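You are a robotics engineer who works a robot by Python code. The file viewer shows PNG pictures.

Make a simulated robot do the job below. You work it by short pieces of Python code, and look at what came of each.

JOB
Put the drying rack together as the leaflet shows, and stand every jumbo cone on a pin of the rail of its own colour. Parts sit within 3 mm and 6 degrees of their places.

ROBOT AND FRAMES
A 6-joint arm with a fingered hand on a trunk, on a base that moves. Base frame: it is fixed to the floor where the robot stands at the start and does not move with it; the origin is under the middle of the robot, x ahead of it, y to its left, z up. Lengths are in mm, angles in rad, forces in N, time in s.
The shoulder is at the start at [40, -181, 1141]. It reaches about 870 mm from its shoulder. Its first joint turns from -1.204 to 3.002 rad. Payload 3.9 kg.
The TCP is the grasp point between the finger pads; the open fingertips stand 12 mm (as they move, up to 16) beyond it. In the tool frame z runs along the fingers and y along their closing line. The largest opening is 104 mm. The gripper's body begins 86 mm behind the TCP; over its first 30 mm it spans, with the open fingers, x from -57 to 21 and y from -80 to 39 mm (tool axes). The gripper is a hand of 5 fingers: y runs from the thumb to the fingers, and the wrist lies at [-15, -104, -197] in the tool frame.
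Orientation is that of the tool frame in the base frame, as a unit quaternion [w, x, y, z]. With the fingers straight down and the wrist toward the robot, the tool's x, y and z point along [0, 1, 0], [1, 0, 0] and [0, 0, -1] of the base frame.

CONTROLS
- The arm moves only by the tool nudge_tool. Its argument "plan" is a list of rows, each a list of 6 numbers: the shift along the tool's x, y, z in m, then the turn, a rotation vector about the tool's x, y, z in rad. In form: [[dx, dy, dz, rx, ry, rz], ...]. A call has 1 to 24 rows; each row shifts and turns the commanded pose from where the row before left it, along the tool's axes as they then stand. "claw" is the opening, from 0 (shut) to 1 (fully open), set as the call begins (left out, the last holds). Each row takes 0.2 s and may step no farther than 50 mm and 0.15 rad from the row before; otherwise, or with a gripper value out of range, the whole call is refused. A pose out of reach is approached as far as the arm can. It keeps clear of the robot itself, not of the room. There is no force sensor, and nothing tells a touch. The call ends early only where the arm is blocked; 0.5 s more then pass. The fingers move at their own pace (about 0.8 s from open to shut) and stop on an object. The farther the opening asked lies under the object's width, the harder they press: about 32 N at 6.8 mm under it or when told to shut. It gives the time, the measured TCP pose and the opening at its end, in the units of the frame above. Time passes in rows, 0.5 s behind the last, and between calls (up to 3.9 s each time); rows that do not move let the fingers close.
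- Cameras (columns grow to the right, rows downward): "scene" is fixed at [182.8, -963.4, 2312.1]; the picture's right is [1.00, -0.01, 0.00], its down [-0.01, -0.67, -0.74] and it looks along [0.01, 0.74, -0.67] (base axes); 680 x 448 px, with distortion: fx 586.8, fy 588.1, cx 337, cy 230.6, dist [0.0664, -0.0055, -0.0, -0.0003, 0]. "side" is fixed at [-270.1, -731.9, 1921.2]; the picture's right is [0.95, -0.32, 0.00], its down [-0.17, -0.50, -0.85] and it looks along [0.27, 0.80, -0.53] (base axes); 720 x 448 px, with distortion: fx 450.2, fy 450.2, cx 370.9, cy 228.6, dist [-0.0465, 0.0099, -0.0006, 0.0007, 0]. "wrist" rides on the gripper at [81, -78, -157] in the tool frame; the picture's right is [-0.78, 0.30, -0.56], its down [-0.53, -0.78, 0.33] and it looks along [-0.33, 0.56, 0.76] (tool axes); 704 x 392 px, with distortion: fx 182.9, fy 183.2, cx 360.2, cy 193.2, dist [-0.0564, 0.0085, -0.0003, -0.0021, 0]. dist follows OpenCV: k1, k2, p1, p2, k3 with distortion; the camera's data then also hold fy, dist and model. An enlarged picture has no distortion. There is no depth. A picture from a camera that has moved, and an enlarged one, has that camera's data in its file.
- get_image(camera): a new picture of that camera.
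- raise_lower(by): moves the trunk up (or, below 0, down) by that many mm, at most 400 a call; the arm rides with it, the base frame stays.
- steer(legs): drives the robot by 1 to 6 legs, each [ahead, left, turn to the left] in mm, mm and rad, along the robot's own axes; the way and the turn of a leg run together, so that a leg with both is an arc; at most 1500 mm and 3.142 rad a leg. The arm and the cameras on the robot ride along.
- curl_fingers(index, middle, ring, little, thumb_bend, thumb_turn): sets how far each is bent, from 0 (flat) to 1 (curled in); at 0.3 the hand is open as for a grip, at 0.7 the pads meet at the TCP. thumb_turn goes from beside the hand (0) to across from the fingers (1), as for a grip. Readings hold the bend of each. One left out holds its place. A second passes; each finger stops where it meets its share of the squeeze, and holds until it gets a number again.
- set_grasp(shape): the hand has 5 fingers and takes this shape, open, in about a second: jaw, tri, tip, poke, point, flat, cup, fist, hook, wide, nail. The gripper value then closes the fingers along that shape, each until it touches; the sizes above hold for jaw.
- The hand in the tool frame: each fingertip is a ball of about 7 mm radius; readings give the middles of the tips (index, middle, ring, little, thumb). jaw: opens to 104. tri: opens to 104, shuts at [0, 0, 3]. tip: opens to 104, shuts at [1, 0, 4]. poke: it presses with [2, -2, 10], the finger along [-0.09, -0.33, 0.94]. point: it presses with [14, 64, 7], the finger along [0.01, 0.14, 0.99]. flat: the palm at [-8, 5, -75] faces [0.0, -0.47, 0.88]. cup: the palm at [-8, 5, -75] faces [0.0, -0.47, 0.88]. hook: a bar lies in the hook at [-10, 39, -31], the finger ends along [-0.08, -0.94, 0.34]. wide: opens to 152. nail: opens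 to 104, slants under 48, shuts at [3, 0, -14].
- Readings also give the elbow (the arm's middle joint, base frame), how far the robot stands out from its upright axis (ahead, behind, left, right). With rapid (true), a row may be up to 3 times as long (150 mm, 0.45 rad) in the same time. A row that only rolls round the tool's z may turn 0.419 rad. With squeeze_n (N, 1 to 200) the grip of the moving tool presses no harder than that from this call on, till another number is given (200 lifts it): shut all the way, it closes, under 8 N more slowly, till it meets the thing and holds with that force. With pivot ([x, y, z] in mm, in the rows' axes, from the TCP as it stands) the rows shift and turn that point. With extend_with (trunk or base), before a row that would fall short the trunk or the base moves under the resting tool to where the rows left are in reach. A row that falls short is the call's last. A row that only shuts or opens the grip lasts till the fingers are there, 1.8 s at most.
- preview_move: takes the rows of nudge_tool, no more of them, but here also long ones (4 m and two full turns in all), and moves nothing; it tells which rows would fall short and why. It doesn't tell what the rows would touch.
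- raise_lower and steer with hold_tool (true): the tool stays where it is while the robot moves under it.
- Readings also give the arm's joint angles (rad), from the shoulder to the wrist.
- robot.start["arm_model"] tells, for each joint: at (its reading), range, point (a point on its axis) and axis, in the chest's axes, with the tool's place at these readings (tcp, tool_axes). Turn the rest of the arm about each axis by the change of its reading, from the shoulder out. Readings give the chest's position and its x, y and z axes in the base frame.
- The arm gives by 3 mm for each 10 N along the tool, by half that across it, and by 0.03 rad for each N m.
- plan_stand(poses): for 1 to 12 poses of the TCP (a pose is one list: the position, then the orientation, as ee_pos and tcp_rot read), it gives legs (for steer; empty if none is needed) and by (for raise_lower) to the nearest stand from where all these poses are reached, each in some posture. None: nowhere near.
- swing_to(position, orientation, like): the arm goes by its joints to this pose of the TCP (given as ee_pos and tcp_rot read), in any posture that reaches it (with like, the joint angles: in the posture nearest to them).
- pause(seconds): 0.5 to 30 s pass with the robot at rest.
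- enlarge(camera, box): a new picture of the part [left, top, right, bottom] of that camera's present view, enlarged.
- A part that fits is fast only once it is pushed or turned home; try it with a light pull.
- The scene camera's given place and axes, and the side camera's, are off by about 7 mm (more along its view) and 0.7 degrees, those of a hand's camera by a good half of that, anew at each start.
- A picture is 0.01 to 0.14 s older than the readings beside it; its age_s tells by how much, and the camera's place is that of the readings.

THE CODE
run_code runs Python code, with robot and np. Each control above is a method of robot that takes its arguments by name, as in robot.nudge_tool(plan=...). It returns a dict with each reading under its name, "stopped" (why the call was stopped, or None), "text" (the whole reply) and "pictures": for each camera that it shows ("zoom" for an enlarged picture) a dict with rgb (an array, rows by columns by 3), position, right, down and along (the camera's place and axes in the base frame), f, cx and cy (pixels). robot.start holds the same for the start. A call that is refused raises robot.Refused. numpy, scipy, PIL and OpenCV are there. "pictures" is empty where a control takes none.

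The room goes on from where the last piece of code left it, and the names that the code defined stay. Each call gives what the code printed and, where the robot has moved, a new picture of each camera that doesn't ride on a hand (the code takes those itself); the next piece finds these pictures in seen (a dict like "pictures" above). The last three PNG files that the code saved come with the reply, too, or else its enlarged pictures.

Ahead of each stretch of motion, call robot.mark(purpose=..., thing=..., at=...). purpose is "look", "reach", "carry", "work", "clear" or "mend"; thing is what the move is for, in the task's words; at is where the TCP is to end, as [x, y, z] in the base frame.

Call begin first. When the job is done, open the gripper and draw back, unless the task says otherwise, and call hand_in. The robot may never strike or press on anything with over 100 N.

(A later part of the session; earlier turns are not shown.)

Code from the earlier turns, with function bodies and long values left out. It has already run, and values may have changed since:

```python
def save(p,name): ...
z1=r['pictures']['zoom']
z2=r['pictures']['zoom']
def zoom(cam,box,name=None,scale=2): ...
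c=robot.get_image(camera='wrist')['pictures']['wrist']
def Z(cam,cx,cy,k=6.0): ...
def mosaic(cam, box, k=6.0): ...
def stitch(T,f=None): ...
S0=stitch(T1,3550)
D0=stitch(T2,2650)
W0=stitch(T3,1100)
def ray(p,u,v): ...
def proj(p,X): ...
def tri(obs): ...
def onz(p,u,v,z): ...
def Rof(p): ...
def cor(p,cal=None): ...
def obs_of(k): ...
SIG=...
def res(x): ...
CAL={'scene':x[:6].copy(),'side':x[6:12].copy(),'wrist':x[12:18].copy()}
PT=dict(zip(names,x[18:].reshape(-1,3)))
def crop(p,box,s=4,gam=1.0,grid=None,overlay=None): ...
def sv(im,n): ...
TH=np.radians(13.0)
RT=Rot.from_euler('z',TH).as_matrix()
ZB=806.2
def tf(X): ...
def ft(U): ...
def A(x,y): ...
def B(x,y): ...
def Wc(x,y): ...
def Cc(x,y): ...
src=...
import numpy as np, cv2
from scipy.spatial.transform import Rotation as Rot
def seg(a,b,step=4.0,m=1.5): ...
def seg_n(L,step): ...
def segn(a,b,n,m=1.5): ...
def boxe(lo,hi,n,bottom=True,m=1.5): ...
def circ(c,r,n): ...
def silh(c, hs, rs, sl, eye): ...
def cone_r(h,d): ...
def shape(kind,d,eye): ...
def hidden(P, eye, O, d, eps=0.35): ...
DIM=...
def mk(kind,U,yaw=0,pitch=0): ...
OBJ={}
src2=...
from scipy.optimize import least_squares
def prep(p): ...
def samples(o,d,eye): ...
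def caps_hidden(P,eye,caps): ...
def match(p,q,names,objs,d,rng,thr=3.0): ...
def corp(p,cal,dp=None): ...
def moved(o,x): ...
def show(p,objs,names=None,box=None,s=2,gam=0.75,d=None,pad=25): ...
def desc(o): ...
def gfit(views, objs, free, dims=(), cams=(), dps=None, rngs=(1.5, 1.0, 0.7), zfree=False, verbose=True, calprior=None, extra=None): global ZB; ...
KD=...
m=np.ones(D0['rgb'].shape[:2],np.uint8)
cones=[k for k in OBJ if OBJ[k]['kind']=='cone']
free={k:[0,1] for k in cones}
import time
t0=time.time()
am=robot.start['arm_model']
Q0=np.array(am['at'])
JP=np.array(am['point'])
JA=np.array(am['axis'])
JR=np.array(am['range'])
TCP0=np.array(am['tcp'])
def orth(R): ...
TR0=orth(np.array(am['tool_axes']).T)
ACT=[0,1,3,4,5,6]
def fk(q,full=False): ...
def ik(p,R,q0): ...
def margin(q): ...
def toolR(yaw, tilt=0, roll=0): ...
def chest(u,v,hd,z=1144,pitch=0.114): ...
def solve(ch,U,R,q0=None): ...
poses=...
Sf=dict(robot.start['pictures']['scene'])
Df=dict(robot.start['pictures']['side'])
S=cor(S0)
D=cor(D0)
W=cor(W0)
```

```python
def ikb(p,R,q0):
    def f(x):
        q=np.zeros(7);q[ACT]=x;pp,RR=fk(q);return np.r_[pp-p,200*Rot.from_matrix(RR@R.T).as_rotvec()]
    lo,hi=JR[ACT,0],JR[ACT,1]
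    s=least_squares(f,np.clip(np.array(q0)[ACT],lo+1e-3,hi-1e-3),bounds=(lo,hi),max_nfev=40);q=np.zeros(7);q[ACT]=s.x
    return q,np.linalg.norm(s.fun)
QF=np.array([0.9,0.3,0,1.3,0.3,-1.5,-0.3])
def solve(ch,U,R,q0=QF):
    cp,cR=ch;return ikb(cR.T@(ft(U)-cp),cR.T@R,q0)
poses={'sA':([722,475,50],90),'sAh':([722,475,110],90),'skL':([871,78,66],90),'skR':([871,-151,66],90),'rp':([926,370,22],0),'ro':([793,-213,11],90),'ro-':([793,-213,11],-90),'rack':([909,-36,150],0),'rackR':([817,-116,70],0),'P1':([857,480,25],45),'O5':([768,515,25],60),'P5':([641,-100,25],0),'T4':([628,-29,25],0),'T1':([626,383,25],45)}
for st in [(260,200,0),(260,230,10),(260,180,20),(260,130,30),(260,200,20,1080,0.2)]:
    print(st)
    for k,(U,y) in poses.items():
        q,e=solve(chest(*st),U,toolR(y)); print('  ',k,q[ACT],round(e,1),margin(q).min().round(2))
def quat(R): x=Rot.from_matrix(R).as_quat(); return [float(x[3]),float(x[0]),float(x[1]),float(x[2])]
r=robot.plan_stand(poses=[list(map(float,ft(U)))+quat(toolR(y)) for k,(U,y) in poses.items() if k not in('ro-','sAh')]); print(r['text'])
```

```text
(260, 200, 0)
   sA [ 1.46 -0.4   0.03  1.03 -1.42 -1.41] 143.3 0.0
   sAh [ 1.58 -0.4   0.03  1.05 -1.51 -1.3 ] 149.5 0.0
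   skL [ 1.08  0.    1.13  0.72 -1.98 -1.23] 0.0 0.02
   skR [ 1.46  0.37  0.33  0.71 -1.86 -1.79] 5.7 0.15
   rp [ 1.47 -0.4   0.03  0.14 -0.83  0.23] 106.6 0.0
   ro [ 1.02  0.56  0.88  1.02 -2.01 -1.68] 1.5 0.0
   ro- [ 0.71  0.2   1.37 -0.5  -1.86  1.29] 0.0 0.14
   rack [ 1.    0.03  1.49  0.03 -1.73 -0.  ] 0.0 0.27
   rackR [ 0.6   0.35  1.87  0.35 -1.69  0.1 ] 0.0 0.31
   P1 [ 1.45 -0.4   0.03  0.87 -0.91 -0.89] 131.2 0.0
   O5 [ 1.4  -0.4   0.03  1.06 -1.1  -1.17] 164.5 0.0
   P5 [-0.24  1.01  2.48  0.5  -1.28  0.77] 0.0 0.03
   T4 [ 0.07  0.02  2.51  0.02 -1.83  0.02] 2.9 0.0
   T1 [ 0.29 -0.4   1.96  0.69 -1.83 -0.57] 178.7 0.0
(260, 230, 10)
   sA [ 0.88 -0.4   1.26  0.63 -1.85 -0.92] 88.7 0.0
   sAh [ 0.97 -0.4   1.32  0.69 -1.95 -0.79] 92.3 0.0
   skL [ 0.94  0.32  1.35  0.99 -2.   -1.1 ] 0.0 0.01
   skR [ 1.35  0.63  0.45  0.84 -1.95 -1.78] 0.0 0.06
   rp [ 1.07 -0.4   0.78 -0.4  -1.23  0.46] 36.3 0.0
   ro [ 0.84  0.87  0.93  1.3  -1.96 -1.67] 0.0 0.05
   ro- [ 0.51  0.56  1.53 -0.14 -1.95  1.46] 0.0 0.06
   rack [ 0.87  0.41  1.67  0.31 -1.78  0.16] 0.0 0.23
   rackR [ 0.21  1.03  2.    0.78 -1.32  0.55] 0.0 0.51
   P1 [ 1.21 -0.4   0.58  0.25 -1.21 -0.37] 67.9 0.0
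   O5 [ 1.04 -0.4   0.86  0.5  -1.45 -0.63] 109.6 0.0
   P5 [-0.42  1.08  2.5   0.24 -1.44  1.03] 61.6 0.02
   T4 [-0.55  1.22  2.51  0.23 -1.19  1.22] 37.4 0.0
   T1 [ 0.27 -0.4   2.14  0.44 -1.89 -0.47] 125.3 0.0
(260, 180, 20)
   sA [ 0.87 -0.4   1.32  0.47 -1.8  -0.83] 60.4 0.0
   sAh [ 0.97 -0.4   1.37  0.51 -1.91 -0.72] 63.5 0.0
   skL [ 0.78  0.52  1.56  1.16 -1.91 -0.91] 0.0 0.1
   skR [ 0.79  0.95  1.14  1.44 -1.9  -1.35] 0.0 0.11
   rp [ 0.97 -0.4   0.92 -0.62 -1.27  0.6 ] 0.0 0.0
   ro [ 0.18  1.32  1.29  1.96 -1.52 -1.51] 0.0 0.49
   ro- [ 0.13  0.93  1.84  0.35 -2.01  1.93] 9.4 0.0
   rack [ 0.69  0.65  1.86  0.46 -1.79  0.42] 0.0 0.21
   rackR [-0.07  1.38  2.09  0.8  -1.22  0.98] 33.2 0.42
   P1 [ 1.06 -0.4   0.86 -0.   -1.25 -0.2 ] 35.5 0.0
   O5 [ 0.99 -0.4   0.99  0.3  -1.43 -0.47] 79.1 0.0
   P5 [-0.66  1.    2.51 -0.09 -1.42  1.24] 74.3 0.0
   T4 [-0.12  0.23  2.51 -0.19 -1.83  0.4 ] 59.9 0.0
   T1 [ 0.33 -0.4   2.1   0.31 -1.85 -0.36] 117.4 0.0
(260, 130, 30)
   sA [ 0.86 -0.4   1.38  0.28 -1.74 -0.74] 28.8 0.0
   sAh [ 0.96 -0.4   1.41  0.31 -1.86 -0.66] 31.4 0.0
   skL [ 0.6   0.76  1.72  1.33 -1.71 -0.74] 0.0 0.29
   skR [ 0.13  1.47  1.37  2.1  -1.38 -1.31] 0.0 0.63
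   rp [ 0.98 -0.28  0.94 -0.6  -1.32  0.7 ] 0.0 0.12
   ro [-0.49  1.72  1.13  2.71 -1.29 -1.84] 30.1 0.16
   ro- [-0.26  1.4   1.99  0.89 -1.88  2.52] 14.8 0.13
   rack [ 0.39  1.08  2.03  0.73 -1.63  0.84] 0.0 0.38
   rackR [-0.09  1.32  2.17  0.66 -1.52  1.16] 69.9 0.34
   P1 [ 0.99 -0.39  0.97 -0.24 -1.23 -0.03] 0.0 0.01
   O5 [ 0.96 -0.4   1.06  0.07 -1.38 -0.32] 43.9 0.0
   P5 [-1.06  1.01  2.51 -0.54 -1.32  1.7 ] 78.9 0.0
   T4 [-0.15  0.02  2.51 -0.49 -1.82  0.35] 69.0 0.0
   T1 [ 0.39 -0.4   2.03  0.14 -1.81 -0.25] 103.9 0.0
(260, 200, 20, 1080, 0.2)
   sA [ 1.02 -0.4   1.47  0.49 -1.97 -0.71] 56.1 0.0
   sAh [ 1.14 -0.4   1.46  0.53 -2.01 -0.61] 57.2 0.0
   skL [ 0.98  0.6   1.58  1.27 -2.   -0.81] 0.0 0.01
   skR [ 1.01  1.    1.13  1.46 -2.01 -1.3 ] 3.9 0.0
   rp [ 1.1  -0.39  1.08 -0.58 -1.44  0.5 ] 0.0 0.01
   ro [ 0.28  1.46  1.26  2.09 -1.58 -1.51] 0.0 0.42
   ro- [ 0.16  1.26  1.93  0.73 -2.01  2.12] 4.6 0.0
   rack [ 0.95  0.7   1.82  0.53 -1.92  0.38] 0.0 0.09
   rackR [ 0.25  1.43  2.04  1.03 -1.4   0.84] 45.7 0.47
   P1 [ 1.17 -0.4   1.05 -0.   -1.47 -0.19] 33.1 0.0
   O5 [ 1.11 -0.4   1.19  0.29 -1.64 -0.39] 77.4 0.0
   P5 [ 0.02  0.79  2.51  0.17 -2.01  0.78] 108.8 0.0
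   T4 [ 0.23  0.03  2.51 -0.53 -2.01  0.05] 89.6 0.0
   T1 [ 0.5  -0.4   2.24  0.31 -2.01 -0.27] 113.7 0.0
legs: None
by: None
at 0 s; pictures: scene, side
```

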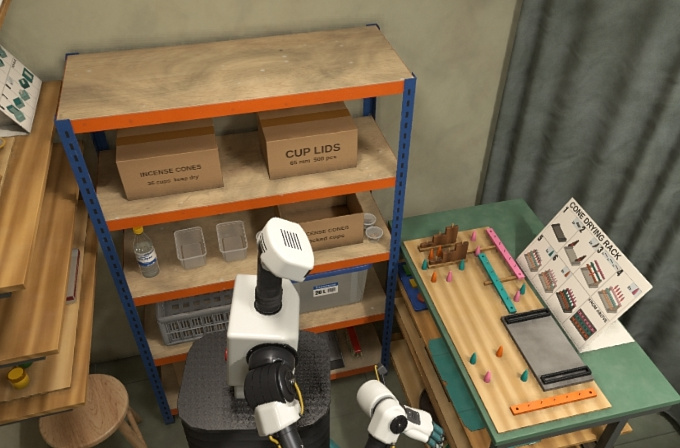

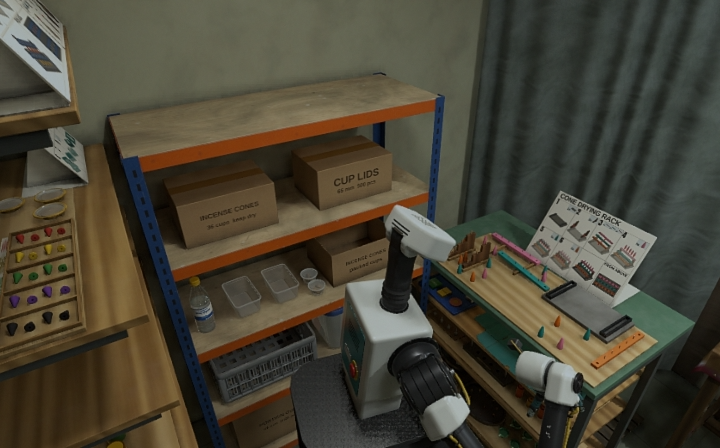

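```python
JAn=JA/np.maximum(np.linalg.norm(JA,axis=1,keepdims=True),1e-9)
def fkv(q):
    N=len(q);R=np.tile(np.eye(3),(N,1,1));t=np.zeros((N,3));ps=[];ax=[]
    for j,i in enumerate(ACT):
        ps.append(R@JP[i]+t);ax.append(R@JAn[i])
        a=JAn[i];K=np.array([[0,-a[2],a[1]],[a[2],0,-a[0]],[-a[1],a[0],0]]);th=(q[:,j]-Q0[i])[:,None,None]
        Ri=np.eye(3)+np.sin(th)*K+(1-np.cos(th))*(K@K)
        t=t+(R@(JP[i]-Ri@JP[i])[...,None])[...,0];R=R@Ri
    return R@TCP0+t,R@TR0,np.stack(ps,1),np.stack(ax,1)
def ikv(p,R,q0,mg=0.04,it=45):
    q=np.array(np.broadcast_to(q0,(len(p),6)),float);lo=JR[ACT,0]+mg;hi=JR[ACT,1]-mg;hi[2]=JR[3,1]-mg;lo[2]=0.35
    for k in range(it):
        pp,RR,ps,ax=fkv(q);e=np.c_[p-pp,200*Rot.from_matrix(R@RR.transpose(0,2,1)).as_rotvec()]
        J=np.concatenate([np.cross(ax,pp[:,None]-ps),200*ax],2).transpose(0,2,1)
        lam=(30 if k<15 else 6)**2
        dq=np.linalg.solve(J.transpose(0,2,1)@J+lam*np.eye(6),(J.transpose(0,2,1)@e[...,None]))[...,0]
        dq/=np.maximum(1,np.abs(dq).max(1,keepdims=True)/0.35);q=np.clip(q+dq,lo,hi)
    pp,RR,ps,ax=fkv(q);e=np.c_[p-pp,200*Rot.from_matrix(R@RR.transpose(0,2,1)).as_rotvec()]
    return q,np.linalg.norm(e,axis=1),ps
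SEED={'N':np.array([0.8,0.3,1.4,-2.2,1.5,-2.3]),'F':np.array([0.8,0.3,1.4,0.4,-1.5,-0.3]),'N2':np.array([0.8,0.3,1.4,2.6,1.5,2.6]),'N3':np.array([0.8,0.3,1.4,-2.2,1.5,2.2])}
def reach(st,Us,Rs,fam,mg=0.04):
    cp,cR=chest(*st);p=(np.array([ft(U) for U in Us])-cp)@cR;R=cR.T@np.array(Rs)
    return ikv(p,R,SEED[fam],mg)
us=np.arange(300,801,50);vs=np.arange(300,-701,-50)
for fam,yaw in [('N',0),('N',-30),('F',-30),('F',0),('F',45),('F',90),('N3',90)]:
  out=[]
  for z in (1144,1260):
    Us=[(u,v,25) for u in us for v in vs];q,e,_=reach((0,0,0,z,0.114 if z<1200 else 0.05),Us,[toolR(yaw)]*len(Us),fam)
    out.append((e<1).reshape(len(us),len(vs)))
  print(fam,yaw,'cols v=300..-700 step 50; z 1144 | 1260')
  for i in range(len(us)-1,-1,-1): print(us[i],'  |  '.join(''.join(('#' if o[i,j] else '.')+('' if vs[j]!=0 else '|') for j in range(len(vs))) for o in out))
```

```text
N 0 cols v=300..-700 step 50; z 1144 | 1260
800 .......|..............  |  .......|..............
750 .......|..............  |  .......|..............
700 .......|..............  |  .......|..............
650 .......|..............  |  .......|..............
600 .......|..............  |  .......|..............
550 .......|..............  |  .......|..............
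500 .......|...###........  |  .......|..............
450 .......|...#####......  |  .......|....##........
400 .......|...###........  |  .......|...#####......
350 .......|...##.........  |  .......|...####.......
300 .......|..............  |  .......|....##........
N -30 cols v=300..-700 step 50; z 1144 | 1260
800 .......|..............  |  .......|..............
750 .......|..............  |  .......|..............
700 .......|..............  |  .......|..............
650 .......|..............  |  .......|..............
600 .......|.......###....  |  .......|........#.....
550 .......|......#####...  |  .......|.......###....
500 .......|......#####...  |  .......|.......####...
450 .......|.....#######..  |  .......|......#####...
400 .......|.....##.......  |  .......|......######..
350 .......|.....#........  |  .......|......###.....
300 .......|..............  |  .......|..............
F -30 cols v=300..-700 step 50; z 1144 | 1260
800 .......|..............  |  .......|..............
750 .......|..####........  |  .......|..............
700 .......|.########.....  |  .......|.#######......
650 .......|..#########...  |  .......|.#########....
600 .......|..##########..  |  .......|..#########...
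550 .......|...##########.  |  .......|..###########.
500 .......|...###########  |  .......|...##########.
450 .......|....#####...##  |  .......|...###########
400 .......|....###.......  |  .......|....##########
350 .......|....#.........  |  .......|....#####....#
300 .......|..............  |  .......|....###.......
F 0 cols v=300..-700 step 50; z 1144 | 1260
800 .......|..............  |  .......|..............
750 .......|######........  |  .......|..............
700 .......|#########.....  |  .......|#######.......
650 .......|.#########....  |  .......|#########.....
600 .......|.###########..  |  .......|.##########...
550 .......|..###########.  |  .......|..##########..
500 .......|..###########.  |  .......|..###########.
450 .......|...#####...###  |  .......|..###########.
400 .......|...###.......#  |  .......|...###########
350 .......|..............  |  .......|...####.....##
300 .......|..............  |  .......|...###.......#
F 45 cols v=300..-700 step 50; z 1144 | 1260
800 .......|..............  |  .......|..............
750 .......|..............  |  .......|..............
700 .....##|######........  |  .......|.##...........
650 ......#|########......  |  ......#|######........
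600 .......|#########.....  |  ......#|########......
550 .......|##########....  |  .......|##########....
500 .......|.##########...  |  .......|###########...
450 .......|.###########..  |  .......|.##########...
400 .......|...##.....###.  |  .......|.###########..
350 .......|............#.  |  .......|.###########..
300 .......|.............#  |  .......|..###......##.
F 90 cols v=300..-700 step 50; z 1144 | 1260
800 .......|..............  |  .......|..............
750 .......|..............  |  .......|..............
700 .......|..............  |  .......|..............
650 ......#|###...........  |  .......|..............
600 .....##|######........  |  .....##|####..........
550 .......|..............  |  .....##|#######.......
500 .......|..............  |  ......#|########......
450 .......|.....###......  |  .......|##########....
400 .......|....######....  |  .......|..########....
350 .......|...########...  |  .......|..#########...
300 .......|...........#..  |  .......|..##########..
N3 90 cols v=300..-700 step 50; z 1144 | 1260
800 .......|..............  |  .......|..............
750 .......|..............  |  .......|..............
700 .......|..............  |  .......|..............
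650 .......|..............  |  .......|..............
600 ...####|######........  |  ......#|###...........
550 ...####|########......  |  ...####|######........
500 ....###|#########.....  |  ...####|########......
450 .......|..#######.....  |  ....###|#########.....
400 .......|..########....  |  .....##|##########....
350 .......|..#########...  |  .....##|###########...
300 .......|.####.....##..  |  .....##|###########...
at 0 s; pictures: none, as the robot has not moved
```

```python
import itertools
def pitch_of(z): return 0.114-(z-1144)*0.0005
stands=[(u,v,h,z,pitch_of(z)) for u in (190,230,270) for v in range(60,381,40) for h in range(-10,51,10) for z in (1144,1220,1290)]
def reach_all(U,R,fam,mg=0.05):
    ch=[chest(*s) for s in stands];p=np.array([(ft(U)-c[0])@c[1] for c in ch]);RR=np.array([c[1].T@R for c in ch])
    q,e,_=ikv(p,RR,SEED[fam],mg,it=35);return e
t0=time.time();E={}
P1={'sA':([722,475,52],90),'sB':([722,386,52],90),'skL':([871,78,68],90),'skR':([871,-151,68],90),'ro':([793,-213,11],90),'ro-':([793,-213,11],-90),'rp':([926,370,22],0),'rt':([835,245,22],0),'kp':([909,-36,125],0),'kt':([863,-36,95],0),'ko':([817,-36,65],0)}
for k,(U,y) in P1.items():
    for fam in ('F','N3'): E[k,fam]=reach_all(U,toolR(y),fam)
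for k in cones:
    U=tf(OBJ[k]['p'])+[0,0,25]
    for y in (0,30,60,90): E[k,y]=reach_all(U,toolR(y),'F')
for k,U in {'pL':(909,44,145),'pR':(909,-116,145),'oL':(817,44,85),'oR':(817,-116,85)}.items():
    for y in (0,25): E[k,y]=reach_all(U,toolR(y),'F')
print(time.time()-t0)
def best(name,errs,n=6):
    m=np.max(errs,0);s=np.sum(errs,0);i=np.argsort(m+0.1*s)[:n];print(name,(m<1).sum())
    for j in i: print('   ',stands[j][:4],np.array([e[j] for e in errs]).round(0))
for fam in ('F','N3'):
    best('sides '+fam,[E[k,fam] for k in ('sA','sB','skL','skR')])
best('A',[E[k,'F'] for k in ('sA','skL')]);best('B',[E[k,'F'] for k in ('sB','skR')])
best('rails',[E[k,'F'] for k in ('rp','rt','kp','kt','ko')]);best('ro',[E[k,'F'] for k in ('ro','ko','skR')]);best('ro-',[E[k,'F'] for k in ('ro-','ko')])
print(cones)
best('cones',[np.min([E[k,y] for y in (0,30,60,90)],0) for k in cones]+[np.min([E[k,y] for y in (0,25)],0) for k in ('pL','pR','oL','oR')],10)
```

```text
19.567840337753296
sides F 31
    (190, 140, 50, 1220) [0. 0. 0. 0.]
    (190, 140, 40, 1220) [0. 0. 0. 0.]
    (190, 60, 40, 1290) [0. 0. 0. 0.]
    (190, 140, 30, 1144) [0. 0. 0. 0.]
    (230, 100, 40, 1290) [0. 0. 0. 0.]
    (190, 100, 50, 1290) [0. 0. 0. 0.]
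sides N3 39
    (270, 100, 40, 1290) [0. 0. 0. 0.]
    (230, 140, 40, 1220) [0. 0. 0. 0.]
    (270, 140, 30, 1290) [0. 0. 0. 0.]
    (270, 180, 30, 1220) [0. 0. 0. 0.]
    (230, 140, 30, 1220) [0. 0. 0. 0.]
    (230, 60, 40, 1290) [0. 0. 0. 0.]
A 128
    (190, 220, 50, 1290) [0. 0.]
    (270, 340, 30, 1290) [0. 0.]
    (230, 100, 40, 1144) [0. 0.]
    (190, 180, 40, 1144) [0. 0.]
    (190, 180, 30, 1144) [0. 0.]
    (190, 140, 50, 1220) [0. 0.]
B 51
    (190, 100, 30, 1220) [0. 0.]
    (190, 60, 30, 1220) [0. 0.]
    (190, 60, 40, 1290) [0. 0.]
    (230, 140, 30, 1290) [0. 0.]
    (230, 180, 40, 1290) [0. 0.]
    (270, 140, 30, 1290) [0. 0.]
rails 49
    (190, 380, 10, 1144) [0. 0. 0. 0. 0.]
    (270, 380, 10, 1290) [0. 0. 0. 0. 0.]
    (190, 380, 10, 1220) [0. 0. 0. 0. 0.]
    (190, 300, 10, 1144) [0. 0. 0. 0. 0.]
    (190, 260, 20, 1220) [0. 0. 0. 0. 0.]
    (270, 260, 20, 1290) [0. 0. 0. 0. 0.]
ro 63
    (230, 60, 20, 1290) [0. 0. 0.]
    (230, 140, 20, 1144) [0. 0. 0.]
    (230, 60, 20, 1144) [0. 0. 0.]
    (270, 100, 10, 1290) [0. 0. 0.]
    (270, 100, 30, 1290) [0. 0. 0.]
    (230, 100, 20, 1290) [0. 0. 0.]
ro- 234
    (190, 100, 20, 1220) [0. 0.]
    (190, 180, 10, 1290) [0. 0.]
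    (270, 140, 30, 1290) [0. 0.]
    (270, 260, 10, 1144) [0. 0.]
    (230, 140, 20, 1220) [0. 0.]
    (230, 60, 10, 1290) [0. 0.]
['P1', 'P2', 'P3', 'P4', 'P5', 'T1', 'T2', 'T3', 'T4', 'T5', 'O1', 'O2', 'O3', 'O4', 'O5']
cones 5
    (190, 340, 20, 1290) [0. 0. 0. 0. 0. 0. 0. 0. 0. 0. 0. 0. 0. 0. 0. 0. 0. 0. 0.]
    (190, 300, 20, 1290) [0. 0. 0. 0. 0. 0. 0. 0. 0. 0. 0. 0. 0. 0. 0. 0. 0. 0. 0.]
    (190, 260, 20, 1290) [0. 0. 0. 0. 0. 0. 0. 0. 0. 0. 0. 0. 0. 0. 0. 0. 0. 0. 0.]
    (230, 380, 10, 1290) [0. 0. 0. 0. 0. 0. 0. 0. 0. 0. 0. 0. 0. 0. 0. 0. 0. 0. 0.]
    (190, 380, 20, 1290) [0. 0. 0. 0. 0. 0. 0. 0. 0. 0. 0. 0. 0. 0. 0. 0. 0. 0. 0.]
    (190, 340, 10, 1290) [2. 0. 0. 0. 0. 0. 0. 0. 0. 0. 0. 0. 0. 0. 0. 0. 0. 0. 0.]
    (230, 300, 20, 1290) [0. 0. 0. 0. 0. 0. 0. 0. 6. 0. 0. 0. 0. 0. 0. 0. 0. 0. 0.]
    (230, 340, 20, 1290) [0. 0. 0. 0. 0. 0. 0. 0. 9. 0. 0. 0. 0. 0. 0. 0. 0. 0. 0.]
    (190, 380, 10, 1220) [ 0.  0.  0.  0.  0.  0.  0.  0.  0.  0.  0.  0.  0.  0.  0.  0. 11.  0.  0.]
    (190, 340, 10, 1220) [ 0.  0.  0.  0.  0.  8.  0.  0.  0.  0. 17.  0.  0.  0. 13.  0.  0.  0.  0.]
at 0 s; pictures: none, as the robot has not moved
```

```python
stands=[(u,v,h,z,pitch_of(z)) for u in (110,140,170,200,230) for v in range(80,341,30) for h in range(10,46,5) for z in (1250,1290,1330)]
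t0=time.time();E={}
for k,(U,y) in P1.items(): E[k,'F']=reach_all(U,toolR(y),'F')
for k in ['P1','P5','T1','T4','O1','O3','O5','T5']:
    U=tf(OBJ[k]['p'])+[0,0,25]
    for y in (0,30,60,90): E[k,y]=reach_all(U,toolR(y),'F')
for k,U in {'pL':(909,44,145),'pR':(909,-116,145),'oL':(817,44,85),'oR':(817,-116,85)}.items():
    for y in (0,25): E[k,y]=reach_all(U,toolR(y),'F')
print(time.time()-t0)
ce=[np.min([E[k,y] for y in (0,30,60,90)],0) for k in ['P1','P5','T1','T4','O1','O3','O5','T5']]+[E[k,0] for k in ('pL','pR','oL','oR')]
best('cones',ce,12)
se=[E[k,'F'] for k in ('sA','sB','skL','skR','rp','rt','kp','kt','ko')]
best('build',se+[E['ro','F']],8);best('build-',se+[E['ro-','F']],8)
best('all',se+[np.minimum(E['ro','F'],E['ro-','F'])]+ce,8)
S=cor(S0);Sf['cam']='scene';Df['cam']='side'
za=zoom('scene',[330,300,440,420],'a.png');zb=zoom('side',[370,240,480,400],'b.png');za['cam']='scene';zb['cam']='side'
```

```text
17.47979974746704
cones 35
    (200, 260, 25, 1330) [0. 0. 0. 0. 0. 0. 0. 0. 0. 0. 0. 0.]
    (230, 230, 25, 1330) [0. 0. 0. 0. 0. 0. 0. 0. 0. 0. 0. 0.]
    (230, 260, 25, 1330) [0. 0. 0. 0. 0. 0. 0. 0. 0. 0. 0. 0.]
    (200, 320, 15, 1290) [0. 0. 0. 0. 0. 0. 0. 0. 0. 0. 0. 0.]
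    (200, 320, 25, 1330) [0. 0. 0. 0. 0. 0. 0. 0. 0. 0. 0. 0.]
    (230, 320, 15, 1330) [0. 0. 0. 0. 0. 0. 0. 0. 0. 0. 0. 0.]
    (230, 320, 20, 1330) [0. 0. 0. 0. 0. 0. 0. 0. 0. 0. 0. 0.]
    (200, 260, 20, 1290) [0. 0. 0. 0. 0. 0. 0. 0. 0. 0. 0. 0.]
    (200, 290, 20, 1290) [0. 0. 0. 0. 0. 0. 0. 0. 0. 0. 0. 0.]
    (170, 290, 30, 1330) [0. 0. 0. 0. 0. 0. 0. 0. 0. 0. 0. 0.]
    (200, 320, 15, 1250) [0. 0. 0. 0. 0. 0. 0. 0. 0. 0. 0. 0.]
    (230, 290, 20, 1330) [0. 0. 0. 0. 0. 0. 0. 0. 0. 0. 0. 0.]
build 3
    (230, 140, 35, 1290) [0. 0. 0. 0. 0. 0. 0. 0. 0. 0.]
    (230, 110, 35, 1250) [0. 0. 0. 0. 0. 0. 0. 0. 0. 0.]
    (230, 170, 30, 1290) [0. 0. 0. 0. 0. 0. 0. 0. 0. 0.]
    (230, 170, 30, 1250) [6. 0. 0. 0. 0. 0. 0. 0. 3. 0.]
    (230, 170, 35, 1330) [0. 0. 0. 6. 0. 0. 0. 0. 0. 6.]
    (230, 140, 40, 1330) [0. 0. 0. 0. 8. 0. 0. 0. 0. 0.]
    (230, 200, 30, 1290) [ 0.  0.  0. 10.  0.  0.  0.  0.  0.  6.]
    (230, 110, 40, 1290) [ 0.  0.  0.  0.  0.  0.  0. 12. 12.  0.]
build- 3
    (230, 140, 35, 1290) [0. 0. 0. 0. 0. 0. 0. 0. 0. 0.]
    (230, 110, 35, 1250) [0. 0. 0. 0. 0. 0. 0. 0. 0. 0.]
    (230, 170, 30, 1290) [0. 0. 0. 0. 0. 0. 0. 0. 0. 0.]
    (230, 170, 30, 1250) [6. 0. 0. 0. 0. 0. 0. 0. 3. 0.]
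    (230, 170, 35, 1330) [0. 0. 0. 6. 0. 0. 0. 0. 0. 0.]
    (230, 140, 40, 1330) [0. 0. 0. 0. 8. 0. 0. 0. 0. 0.]
    (230, 200, 30, 1290) [ 0.  0.  0. 10.  0.  0.  0.  0.  0.  0.]
    (230, 110, 40, 1290) [ 0.  0.  0.  0.  0.  0.  0. 12. 12.  0.]
all 0
    (230, 170, 30, 1330) [ 0.  0.  0. 28. 15.  0.  0.  0.  0.  0. 11. 24. 11.  0.  0.  0.  6.  0.  0.  0.  0.  3.]
    (230, 140, 35, 1330) [ 0.  0.  0.  0. 35.  0.  0.  0.  0.  0. 17. 32.  0.  0.  0.  0.  0.  0.  0. 27.  0. 35.]
    (230, 140, 30, 1330) [ 0.  0.  0.  0. 48.  0.  0.  0.  0.  0. 33.  0. 43.  0. 21.  0. 21.  0.  0.  0.  0.  0.]
    (200, 170, 30, 1290) [ 0.  0.  0. 45. 22.  0.  0.  0.  0.  0. 17. 51.  0.  0.  0.  0.  0.  0.  0.  0.  0. 37.]
    (230, 200, 30, 1330) [ 0.  0.  0. 55.  0.  0.  0.  0.  0.  0.  0. 48.  0.  0.  0.  0.  0.  0.  0.  0.  0. 39.]
    (230, 200, 25, 1330) [ 7.  0.  0. 52. 14.  0.  0.  0.  0.  0. 32.  0. 29.  0. 20.  0. 20.  0.  0.  0.  0.  0.]
    (230, 110, 35, 1330) [ 0.  0.  0.  0. 53.  0.  0.  0.  0.  0. 38.  0. 17.  0.  0.  0. 43.  0.  0.  0.  0. 22.]
    (200, 230, 25, 1290) [ 0.  0.  0. 60. 35.  0.  0.  0.  0.  0.  0. 15.  0. 15.  0.  0.  0.  0.  0.  0.  0.  0.]
at 0 s; pictures: a.png, b.png
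```

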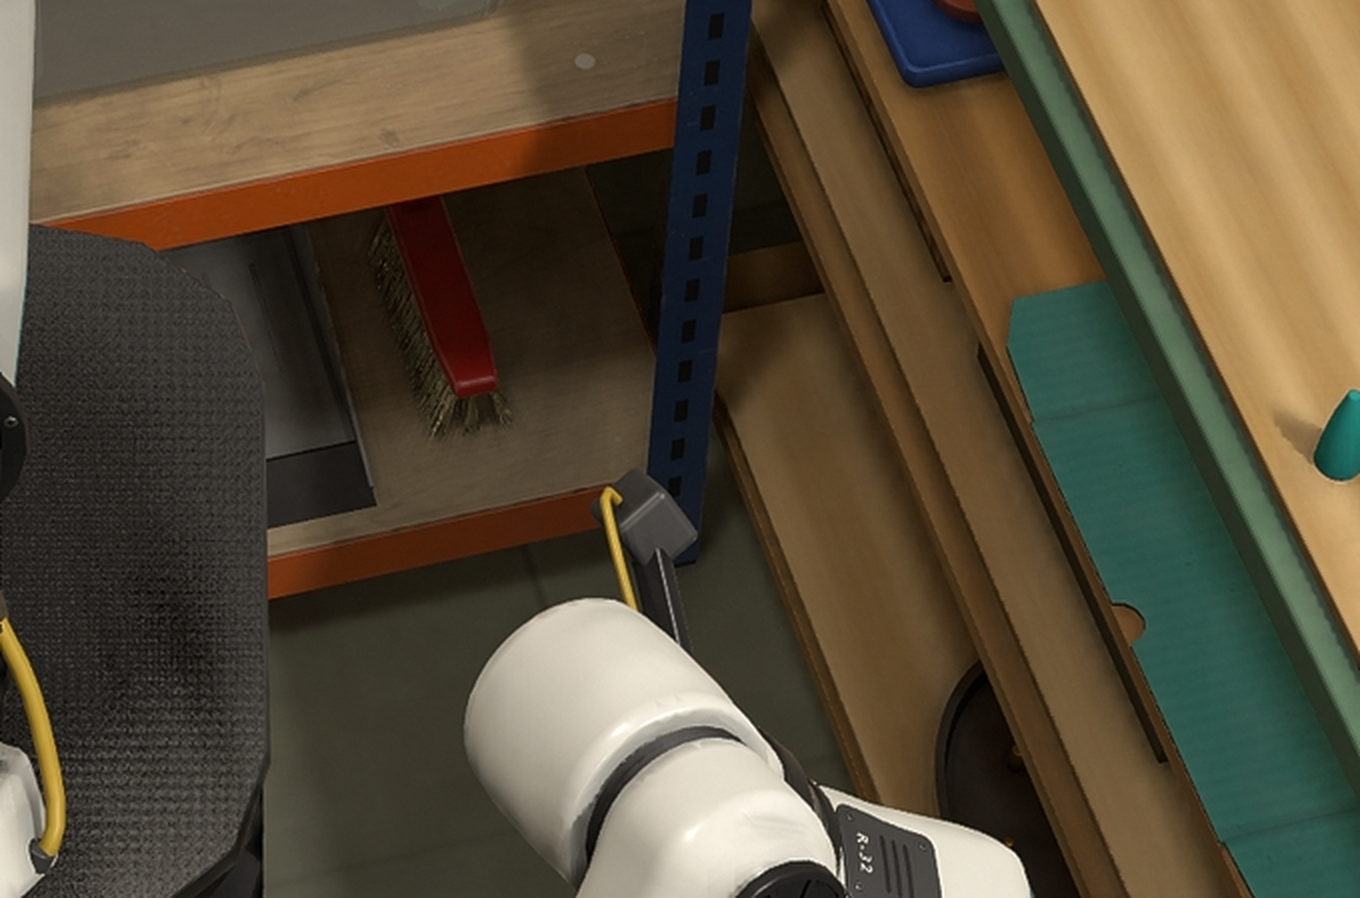

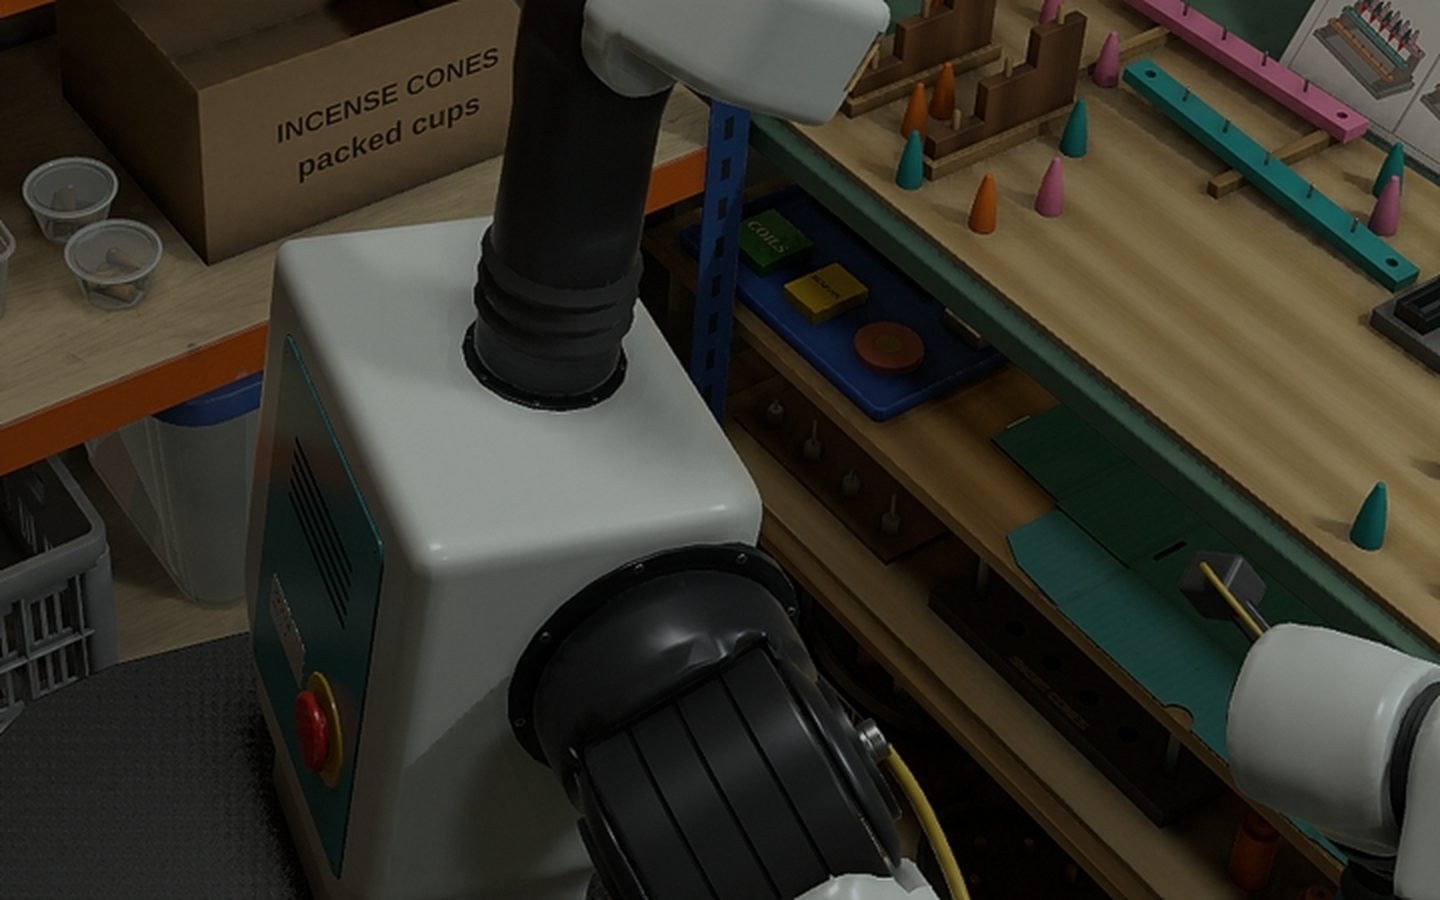

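```python
print('post foot',tf(onz(cor(za),690/2,562/2,0)))
def undist(p,u,v):
    K=np.array([[p['f'],0,p['cx']],[0,p.get('fy',p['f']),p['cy']],[0,0,1.]]);xy=cv2.undistortPoints(np.array([[[u,v]]],float),K,np.array(p['dist'],float))[0,0]
    return p['cx']+p['f']*xy[0],p['cy']+p['f']*xy[1]
Sc,Dc=cor(Sf),cor(Df)
print('top right front',tf(tri([(Sc,*undist(Sf,415,79)),(Dc,*undist(Df,444,97))])[0]))
print('top left front',tf(tri([(Sc,*undist(Sf,57,122)),(Dc,*undist(Df,122,159))])[0]))
print('left foot',tf(onz(Sc,*undist(Sf,172,423),0)))
Wf=dict(c);Wf['cam']='wrist';Wc_=cor(Wf)
print('table leg foot',tf(onz(Wc_,*undist(Wf,547/2,425/2),0)),'post foot',tf(onz(Wc_,*undist(Wf,140/2,330/2),0)))
print('robot',tf([2.8,-0.2,ZB]))
print(robot.start['text'])
```

```text
post foot [ 570.86  506.07 -807.32]
top right front [568.37 498.26 686.47]
top left front [-416.83  507.17  683.75]
left foot [-394.89  506.43 -807.32]
table leg foot [ 599.9  -270.38 -807.32] post foot [ 545.56  506.33 -807.32]
robot [ 2.68 -0.82  0.  ]
time: 0.0
ee_pos: [387.8, -203.7, 938.4]
tcp_rot: [-0.001, 0.707, 0.708, -0.001]
grip_width: 103.5
shape: jaw
bend: [0.3, 0.3, 0.3, 0.3, 0.3, 0.97]
fingertips: [[6.0, 57.8, 2.5], [-10.9, 59.2, 4.7], [-27.8, 58.9, 0.5], [-42.9, 56.7, -18.8], [-0.1, -59.2, 2.2]]
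joint angles: [0.518, 0.763, 0.0, 2.409, -2.337, 1.943, -2.559]
elbow: [159.4, -409.2, 932.4]
trunk travel left (down, up): [-250.0, 207.0]
robot x, y, heading: [2.8, -0.2, -0.001]
stands out: [464.0, 284.0, 284.0, 492.0]
chest position: [0.9, -3.4, 1144.1]
chest axes: [[0.9934, 0.0003, -0.1143], [0.0, 1.0, 0.003], [0.1143, -0.0029, 0.9934]]
at 0 s; pictures: none, as the robot has not moved
```

```python
for z in (150,250,330):
    pts=[onz(Wc_,*undist(Wf,u/2,v/2),z) for u,v in [(100,575),(200,527),(290,513),(380,522),(440,555),(468,610),(470,680),(450,740)]]
    print(z,[ (int(np.hypot(p[0]-2.8,p[1])),int(np.degrees(np.arctan2(p[1],p[0]-2.8)))) for p in pts])
st=(230,150,33,1300,0.04);cp,cR=chest(*st)
for U,y in [((722,386,170),90),((700,300,250),90),((700,200,300),60)]:
    q,e,_=reach(st,[U],[toolR(y)],'F');qa=Q0[ACT];s=np.linspace(0,1,11)[:,None];qs=qa+(q[0]-qa)*s
    pp,RR,ps,_=fkv(qs);Pw=tf(pp@cR.T+cp);a,b=Pw[0],Pw[-1];d=(b-a)/np.linalg.norm(b-a);t=np.clip((Pw-a)@d,0,np.linalg.norm(b-a))
    print(U,q,e);print(np.c_[Pw,np.linalg.norm(Pw-a-t[:,None]*d,axis=1),tf(ps[:,4]@cR.T+cp)].round(0))
```

```text
150 [(287, 70), (294, 52), (284, 32), (281, 6), (282, -19), (277, -44), (278, -69), (281, -88)]
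250 [(257, 62), (274, 45), (276, 26), (283, 2), (288, -19), (280, -41), (274, -64), (267, -81)]
330 [(238, 55), (262, 38), (272, 21), (285, 0), (292, -19), (284, -39), (272, -59), (259, -75)]
(722, 386, 170) [[ 0.55 -0.21  1.74  0.33 -1.84 -0.77]] [0.]
[[673. 201. 318.   0. 582. 124. 507.]
 [623. 296. 372. 117. 590. 124. 512.]
 [575. 341. 474. 232. 604. 124. 516.]
 [570. 326. 594. 320. 623. 123. 515.]
 [629. 265. 683. 373. 646. 126. 509.]
 [740. 198. 699. 387. 671. 133. 497.]
 [860. 165. 629. 364. 696. 146. 478.]
 [937. 186. 494. 317. 718. 168. 453.]
 [934. 252. 343. 256. 733. 198. 424.]
 [852. 332. 226. 143. 740. 236. 395.]
 [722. 386. 170.   0. 737. 282. 367.]]
(700, 300, 250) [[ 0.54  0.    2.13  0.65 -1.97 -0.5 ]] [51.15]
[[673. 201. 318.   0. 582. 124. 507.]
 [608. 293. 378. 121. 579. 119. 515.]
 [540. 329. 485. 248. 583. 112. 522.]
 [518. 298. 611. 346. 593. 105. 527.]
 [566. 224. 708. 405. 609.  99. 528.]
 [675. 154. 736. 420. 630.  98. 524.]
 [800. 126. 682. 392. 653. 102. 515.]
 [885. 157. 568. 331. 676. 114. 501.]
 [893. 226. 438. 246. 695. 134. 484.]
 [826. 295. 331. 127. 709. 161. 466.]
 [718. 327. 270.   0. 715. 194. 450.]]
(700, 200, 300) [[ 0.43  0.44  2.47  0.82 -1.97  0.18]] [23.64]
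[[673. 201. 318.   0. 582. 124. 507.]
 [600. 285. 375. 125. 570. 113. 515.]
 [519. 314. 475. 247. 565. 100. 523.]
 [481. 282. 597. 348. 567.  86. 531.]
 [513. 214. 699. 413. 575.  74. 536.]
 [609. 152. 744. 433. 589.  66. 538.]
 [725. 126. 714. 407. 606.  62. 537.]
 [812. 143. 623. 339. 624.  64. 531.]
 [833. 184. 502. 234. 640.  71. 522.]
 [788. 216. 389. 115. 654.  84. 510.]
 [705. 214. 309.   0. 661. 102. 497.]]
at 0 s; pictures: none, as the robot has not moved
```

```python
def fl(a): return [float(v) for v in a]
def rd(r):
    global LAST
    LAST=r; q=r['tcp_rot']; R=Rot.from_quat([q[1],q[2],q[3],q[0]]).as_matrix(); return np.array(r['ee_pos'],float),R
def ang(R):
    R0=np.array([[0,1,0],[1,0,0],[0,0,-1.]]).T
    M=RT.T@R@R0.T; a=Rot.from_matrix(M).as_euler('ZYX',degrees=True); return np.array([a[0],-a[1],a[2]])
def rep(r):
    p,R=rd(r); print('t',r['time'],'U',tf(p),'yaw/tilt/roll',ang(R),'w',r['grip_width'],'stop',r['stopped']); print('  q',r['joint angles'],'chest',r['chest position'],r['chest axes'][0],'base',r['robot x, y, heading'])
print(ang(toolR(30,10,5)))
robot.mark(purpose='reach',thing='side of the rack',at=fl(ft([722,386,52])))
r=robot.raise_lower(by=160); rep(r); print(r['text'])
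```

```text
[30. 10.  5.]
t 2.6 U [ 331.56 -286.01  290.08] yaw/tilt/roll [-13.     0.08   0.24] w 103.5 stop None
  q [0.424, 0.672, 0.0, 2.33, -2.433, 1.937, -2.663] chest [-27.0, -2.9, 1306.1] [1.0, 0.0, -0.0075] base [2.8, -0.2, -0.001]
time: 2.6
ee_pos: [387.4, -204.1, 1097.4]
tcp_rot: [-0.001, 0.707, 0.707, 0.002]
grip_width: 103.5
shape: jaw
bend: [0.3, 0.3, 0.3, 0.3, 0.3, 0.97]
fingertips: [[6.0, 57.8, 2.5], [-10.9, 59.2, 4.7], [-27.8, 58.9, 0.5], [-42.9, 56.7, -18.8], [-0.1, -59.2, 2.2]]
joint angles: [0.424, 0.672, 0.0, 2.33, -2.433, 1.937, -2.663]
elbow: [146.8, -387.2, 1082.7]
trunk travel left (down, up): [-410.0, 47.0]
robot x, y, heading: [2.8, -0.2, -0.001]
stands out: [463.0, 284.0, 284.0, 468.0]
chest position: [-27.0, -2.9, 1306.1]
chest axes: [[1.0, 0.0, -0.0075], [0.0, 1.0, 0.0029], [0.0075, -0.0029, 1.0]]
at 3 s; pictures: scene, side
```

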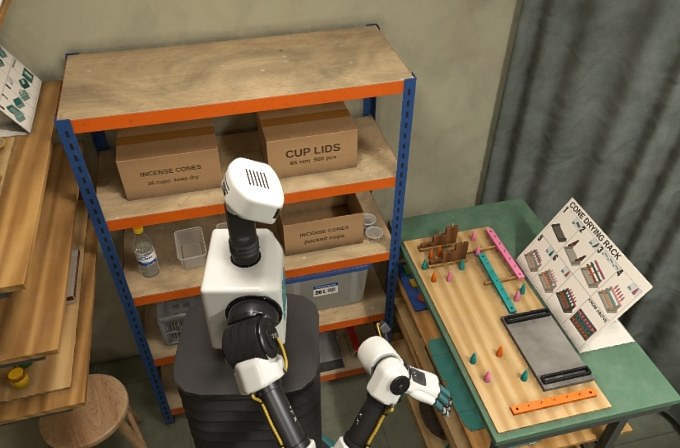

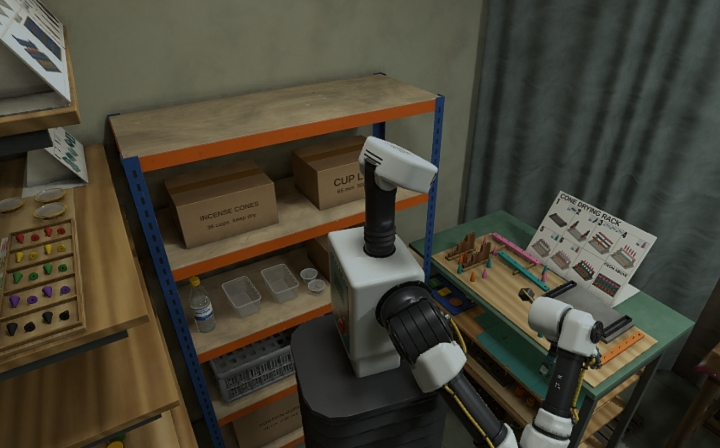

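```python
def chest(u,v,hd,z=1306,pitch=None):
    pitch=0.114-(z-1144)*0.00066
    Rz=Rot.from_euler('z',TH+np.radians(hd)).as_matrix();p=RT@[u,v,0]+Rz@[-2-(z-1144)*0.173,-3,0];p[2]=z
    return p,Rz@Rot.from_euler('YX',[pitch,-0.003]).as_matrix()
def full(cam):
    p=dict(robot.get_image(camera=cam)['pictures'][cam]);p['cam']=cam;return p
def projd(p,X):
    q=corp(p,CAL);X=np.atleast_2d(X)-q['position'];z=X@q['along'];x=X@q['right']/z;y=X@q['down']/z;k=p['dist'];r2=x*x+y*y
    g=1+k[0]*r2+k[1]*r2*r2;xd=x*g+2*k[2]*x*y+k[3]*(r2+2*x*x);yd=y*g+k[2]*(r2+2*y*y)+2*k[3]*x*y
    return np.c_[p['cx']+p['f']*xd,p['cy']+p['fy']*yd],z
wf=full('wrist');sv(cv2.resize(wf['rgb'],None,fx=2,fy=2,interpolation=cv2.INTER_CUBIC),'a.png')
W1=stitch(mosaic('wrist',[150,20,380,190]),1100);sv(show(W1,OBJ,box=[0,0,W1['rgb'].shape[1],W1['rgb'].shape[0]],s=1),'b.png')
zh=zoom('scene',[375,355,475,425],'c.png')
stands=[(u,v,h,z) for u in (170,195,220,245,265) for v in range(85,186,25) for h in range(20,51,4) for z in (1270,1306,1345)]
t0=time.time();E={}
P1.update(sAh=([722,475,110],90),skRh=([871,-151,100],90),rph=([926,370,60],0))
for k,(U,y) in P1.items(): E[k,'F']=reach_all(U,toolR(y),'F')
for k in ['P1','P5','T1','T4','O1','O3','O5','T5']:
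    U=tf(OBJ[k]['p'])+[0,0,25]
    for y in (0,30,60,90): E[k,y]=reach_all(U,toolR(y),'F')
for k,U in {'pL':(909,44,145),'pR':(909,-116,145),'oL':(817,44,85),'oR':(817,-116,85)}.items():
    for y in (0,25): E[k,y]=reach_all(U,toolR(y),'F')
ce=[np.min([E[k,y] for y in (0,30,60,90)],0) for k in ['P1','P5','T1','T4','O1','O3','O5','T5']]+[np.minimum(E[k,0],E[k,25]) for k in ('pL','pR','oL','oR')]
best('cones',ce,8)
se=[E[k,'F'] for k in ('sA','sAh','sB','skL','skR','skRh','rp','rph','rt','kp','kt','ko')]
best('build',se+[E['ro','F']],8)
best('all',se+[np.minimum(E['ro','F'],E['ro-','F'])]+ce,8)
```

```text
cones 0
    (195, 185, 28, 1270) [30. 20.  0.  0.  0.  0.  0.  0.  0.  0.  0.  0.]
    (265, 160, 36, 1345) [30.  5.  0.  0.  0.  0.  0.  0.  0. 19.  0. 22.]
    (245, 185, 32, 1345) [40.  0.  0.  0.  0.  0.  0.  0.  0.  0.  0.  0.]
    (265, 185, 28, 1345) [27.  0. 35.  0. 19.  0. 28.  0.  0.  0.  0.  0.]
    (220, 185, 36, 1345) [41.  0.  0.  0.  0.  0.  0.  0.  0.  0.  0.  0.]
    (245, 185, 28, 1306) [14. 19. 35.  0. 17.  0. 28.  0.  0.  0.  0.  0.]
    (265, 185, 32, 1345) [44.  0.  0.  0.  0.  0.  0.  0.  0.  0.  0.  0.]
    (245, 185, 36, 1345) [28. 40.  0.  0.  0.  0.  0.  0.  0.  0.  0. 20.]
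build 2
    (245, 135, 36, 1270) [0. 0. 0. 0. 0. 0. 0. 0. 0. 0. 0. 0. 0.]
    (265, 160, 36, 1306) [0. 0. 0. 0. 0. 0. 0. 0. 0. 0. 0. 0. 0.]
    (245, 185, 32, 1270) [0. 0. 0. 0. 0. 0. 0. 0. 0. 0. 0. 1. 0.]
    (245, 185, 36, 1306) [0. 0. 0. 0. 1. 0. 0. 0. 0. 0. 0. 0. 0.]
    (265, 185, 32, 1306) [0. 2. 0. 0. 0. 0. 0. 0. 0. 0. 0. 0. 0.]
    (265, 185, 40, 1345) [0. 0. 0. 0. 0. 0. 0. 0. 0. 0. 0. 0. 2.]
    (245, 160, 32, 1270) [0. 7. 0. 0. 0. 0. 0. 0. 0. 0. 0. 0. 0.]
    (265, 135, 36, 1270) [0. 8. 0. 0. 0. 0. 0. 0. 0. 0. 4. 8. 0.]
all 0
    (265, 160, 36, 1345) [ 0.  0.  0.  0.  0.  0. 22.  0.  0.  0.  0.  0.  0. 30.  5.  0.  0.  0.  0.  0.  0.  0. 19.  0. 22.]
    (265, 185, 32, 1345) [ 0.  0.  0.  0. 16.  0. 23.  0.  0.  0.  0.  0.  0. 44.  0.  0.  0.  0.  0.  0.  0.  0.  0.  0.  0.]
    (245, 160, 32, 1306) [ 0.  0.  0.  0.  0.  0. 22. 24.  0.  0.  0.  0.  0. 37. 39. 21.  0.  0.  0.  0.  0.  0.  0.  0. 29.]
    (245, 185, 32, 1306) [ 0.  0.  0.  0. 10.  0. 46.  0.  0.  0.  0.  0.  0.  9. 45.  0.  0.  0.  0.  0.  0.  0.  0.  0. 34.]
    (245, 185, 28, 1306) [ 0. 18.  0.  0. 29.  2. 41.  9.  0.  0.  0.  0.  0. 14. 19. 35.  0. 17.  0. 28.  0.  0.  0.  0.  0.]
    (245, 185, 36, 1345) [ 0.  0.  0.  0. 48.  7. 24.  5.  0.  0.  0.  0.  0. 28. 40.  0.  0.  0.  0.  0.  0.  0.  0.  0. 20.]
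    (265, 135, 40, 1345) [ 0.  0.  0.  0.  0.  0. 22. 20.  0.  0.  0.  0.  0. 31.  7.  0.  0.  0.  0.  0.  0.  0. 50.  0. 33.]
    (245, 185, 32, 1345) [ 0.  0.  0.  0. 54. 31. 38. 13.  0.  0.  0.  0.  0. 40.  0.  0.  0.  0.  0.  0.  0.  0.  0.  0.  0.]
at 3 s; pictures: a.png, b.png, c.png
```

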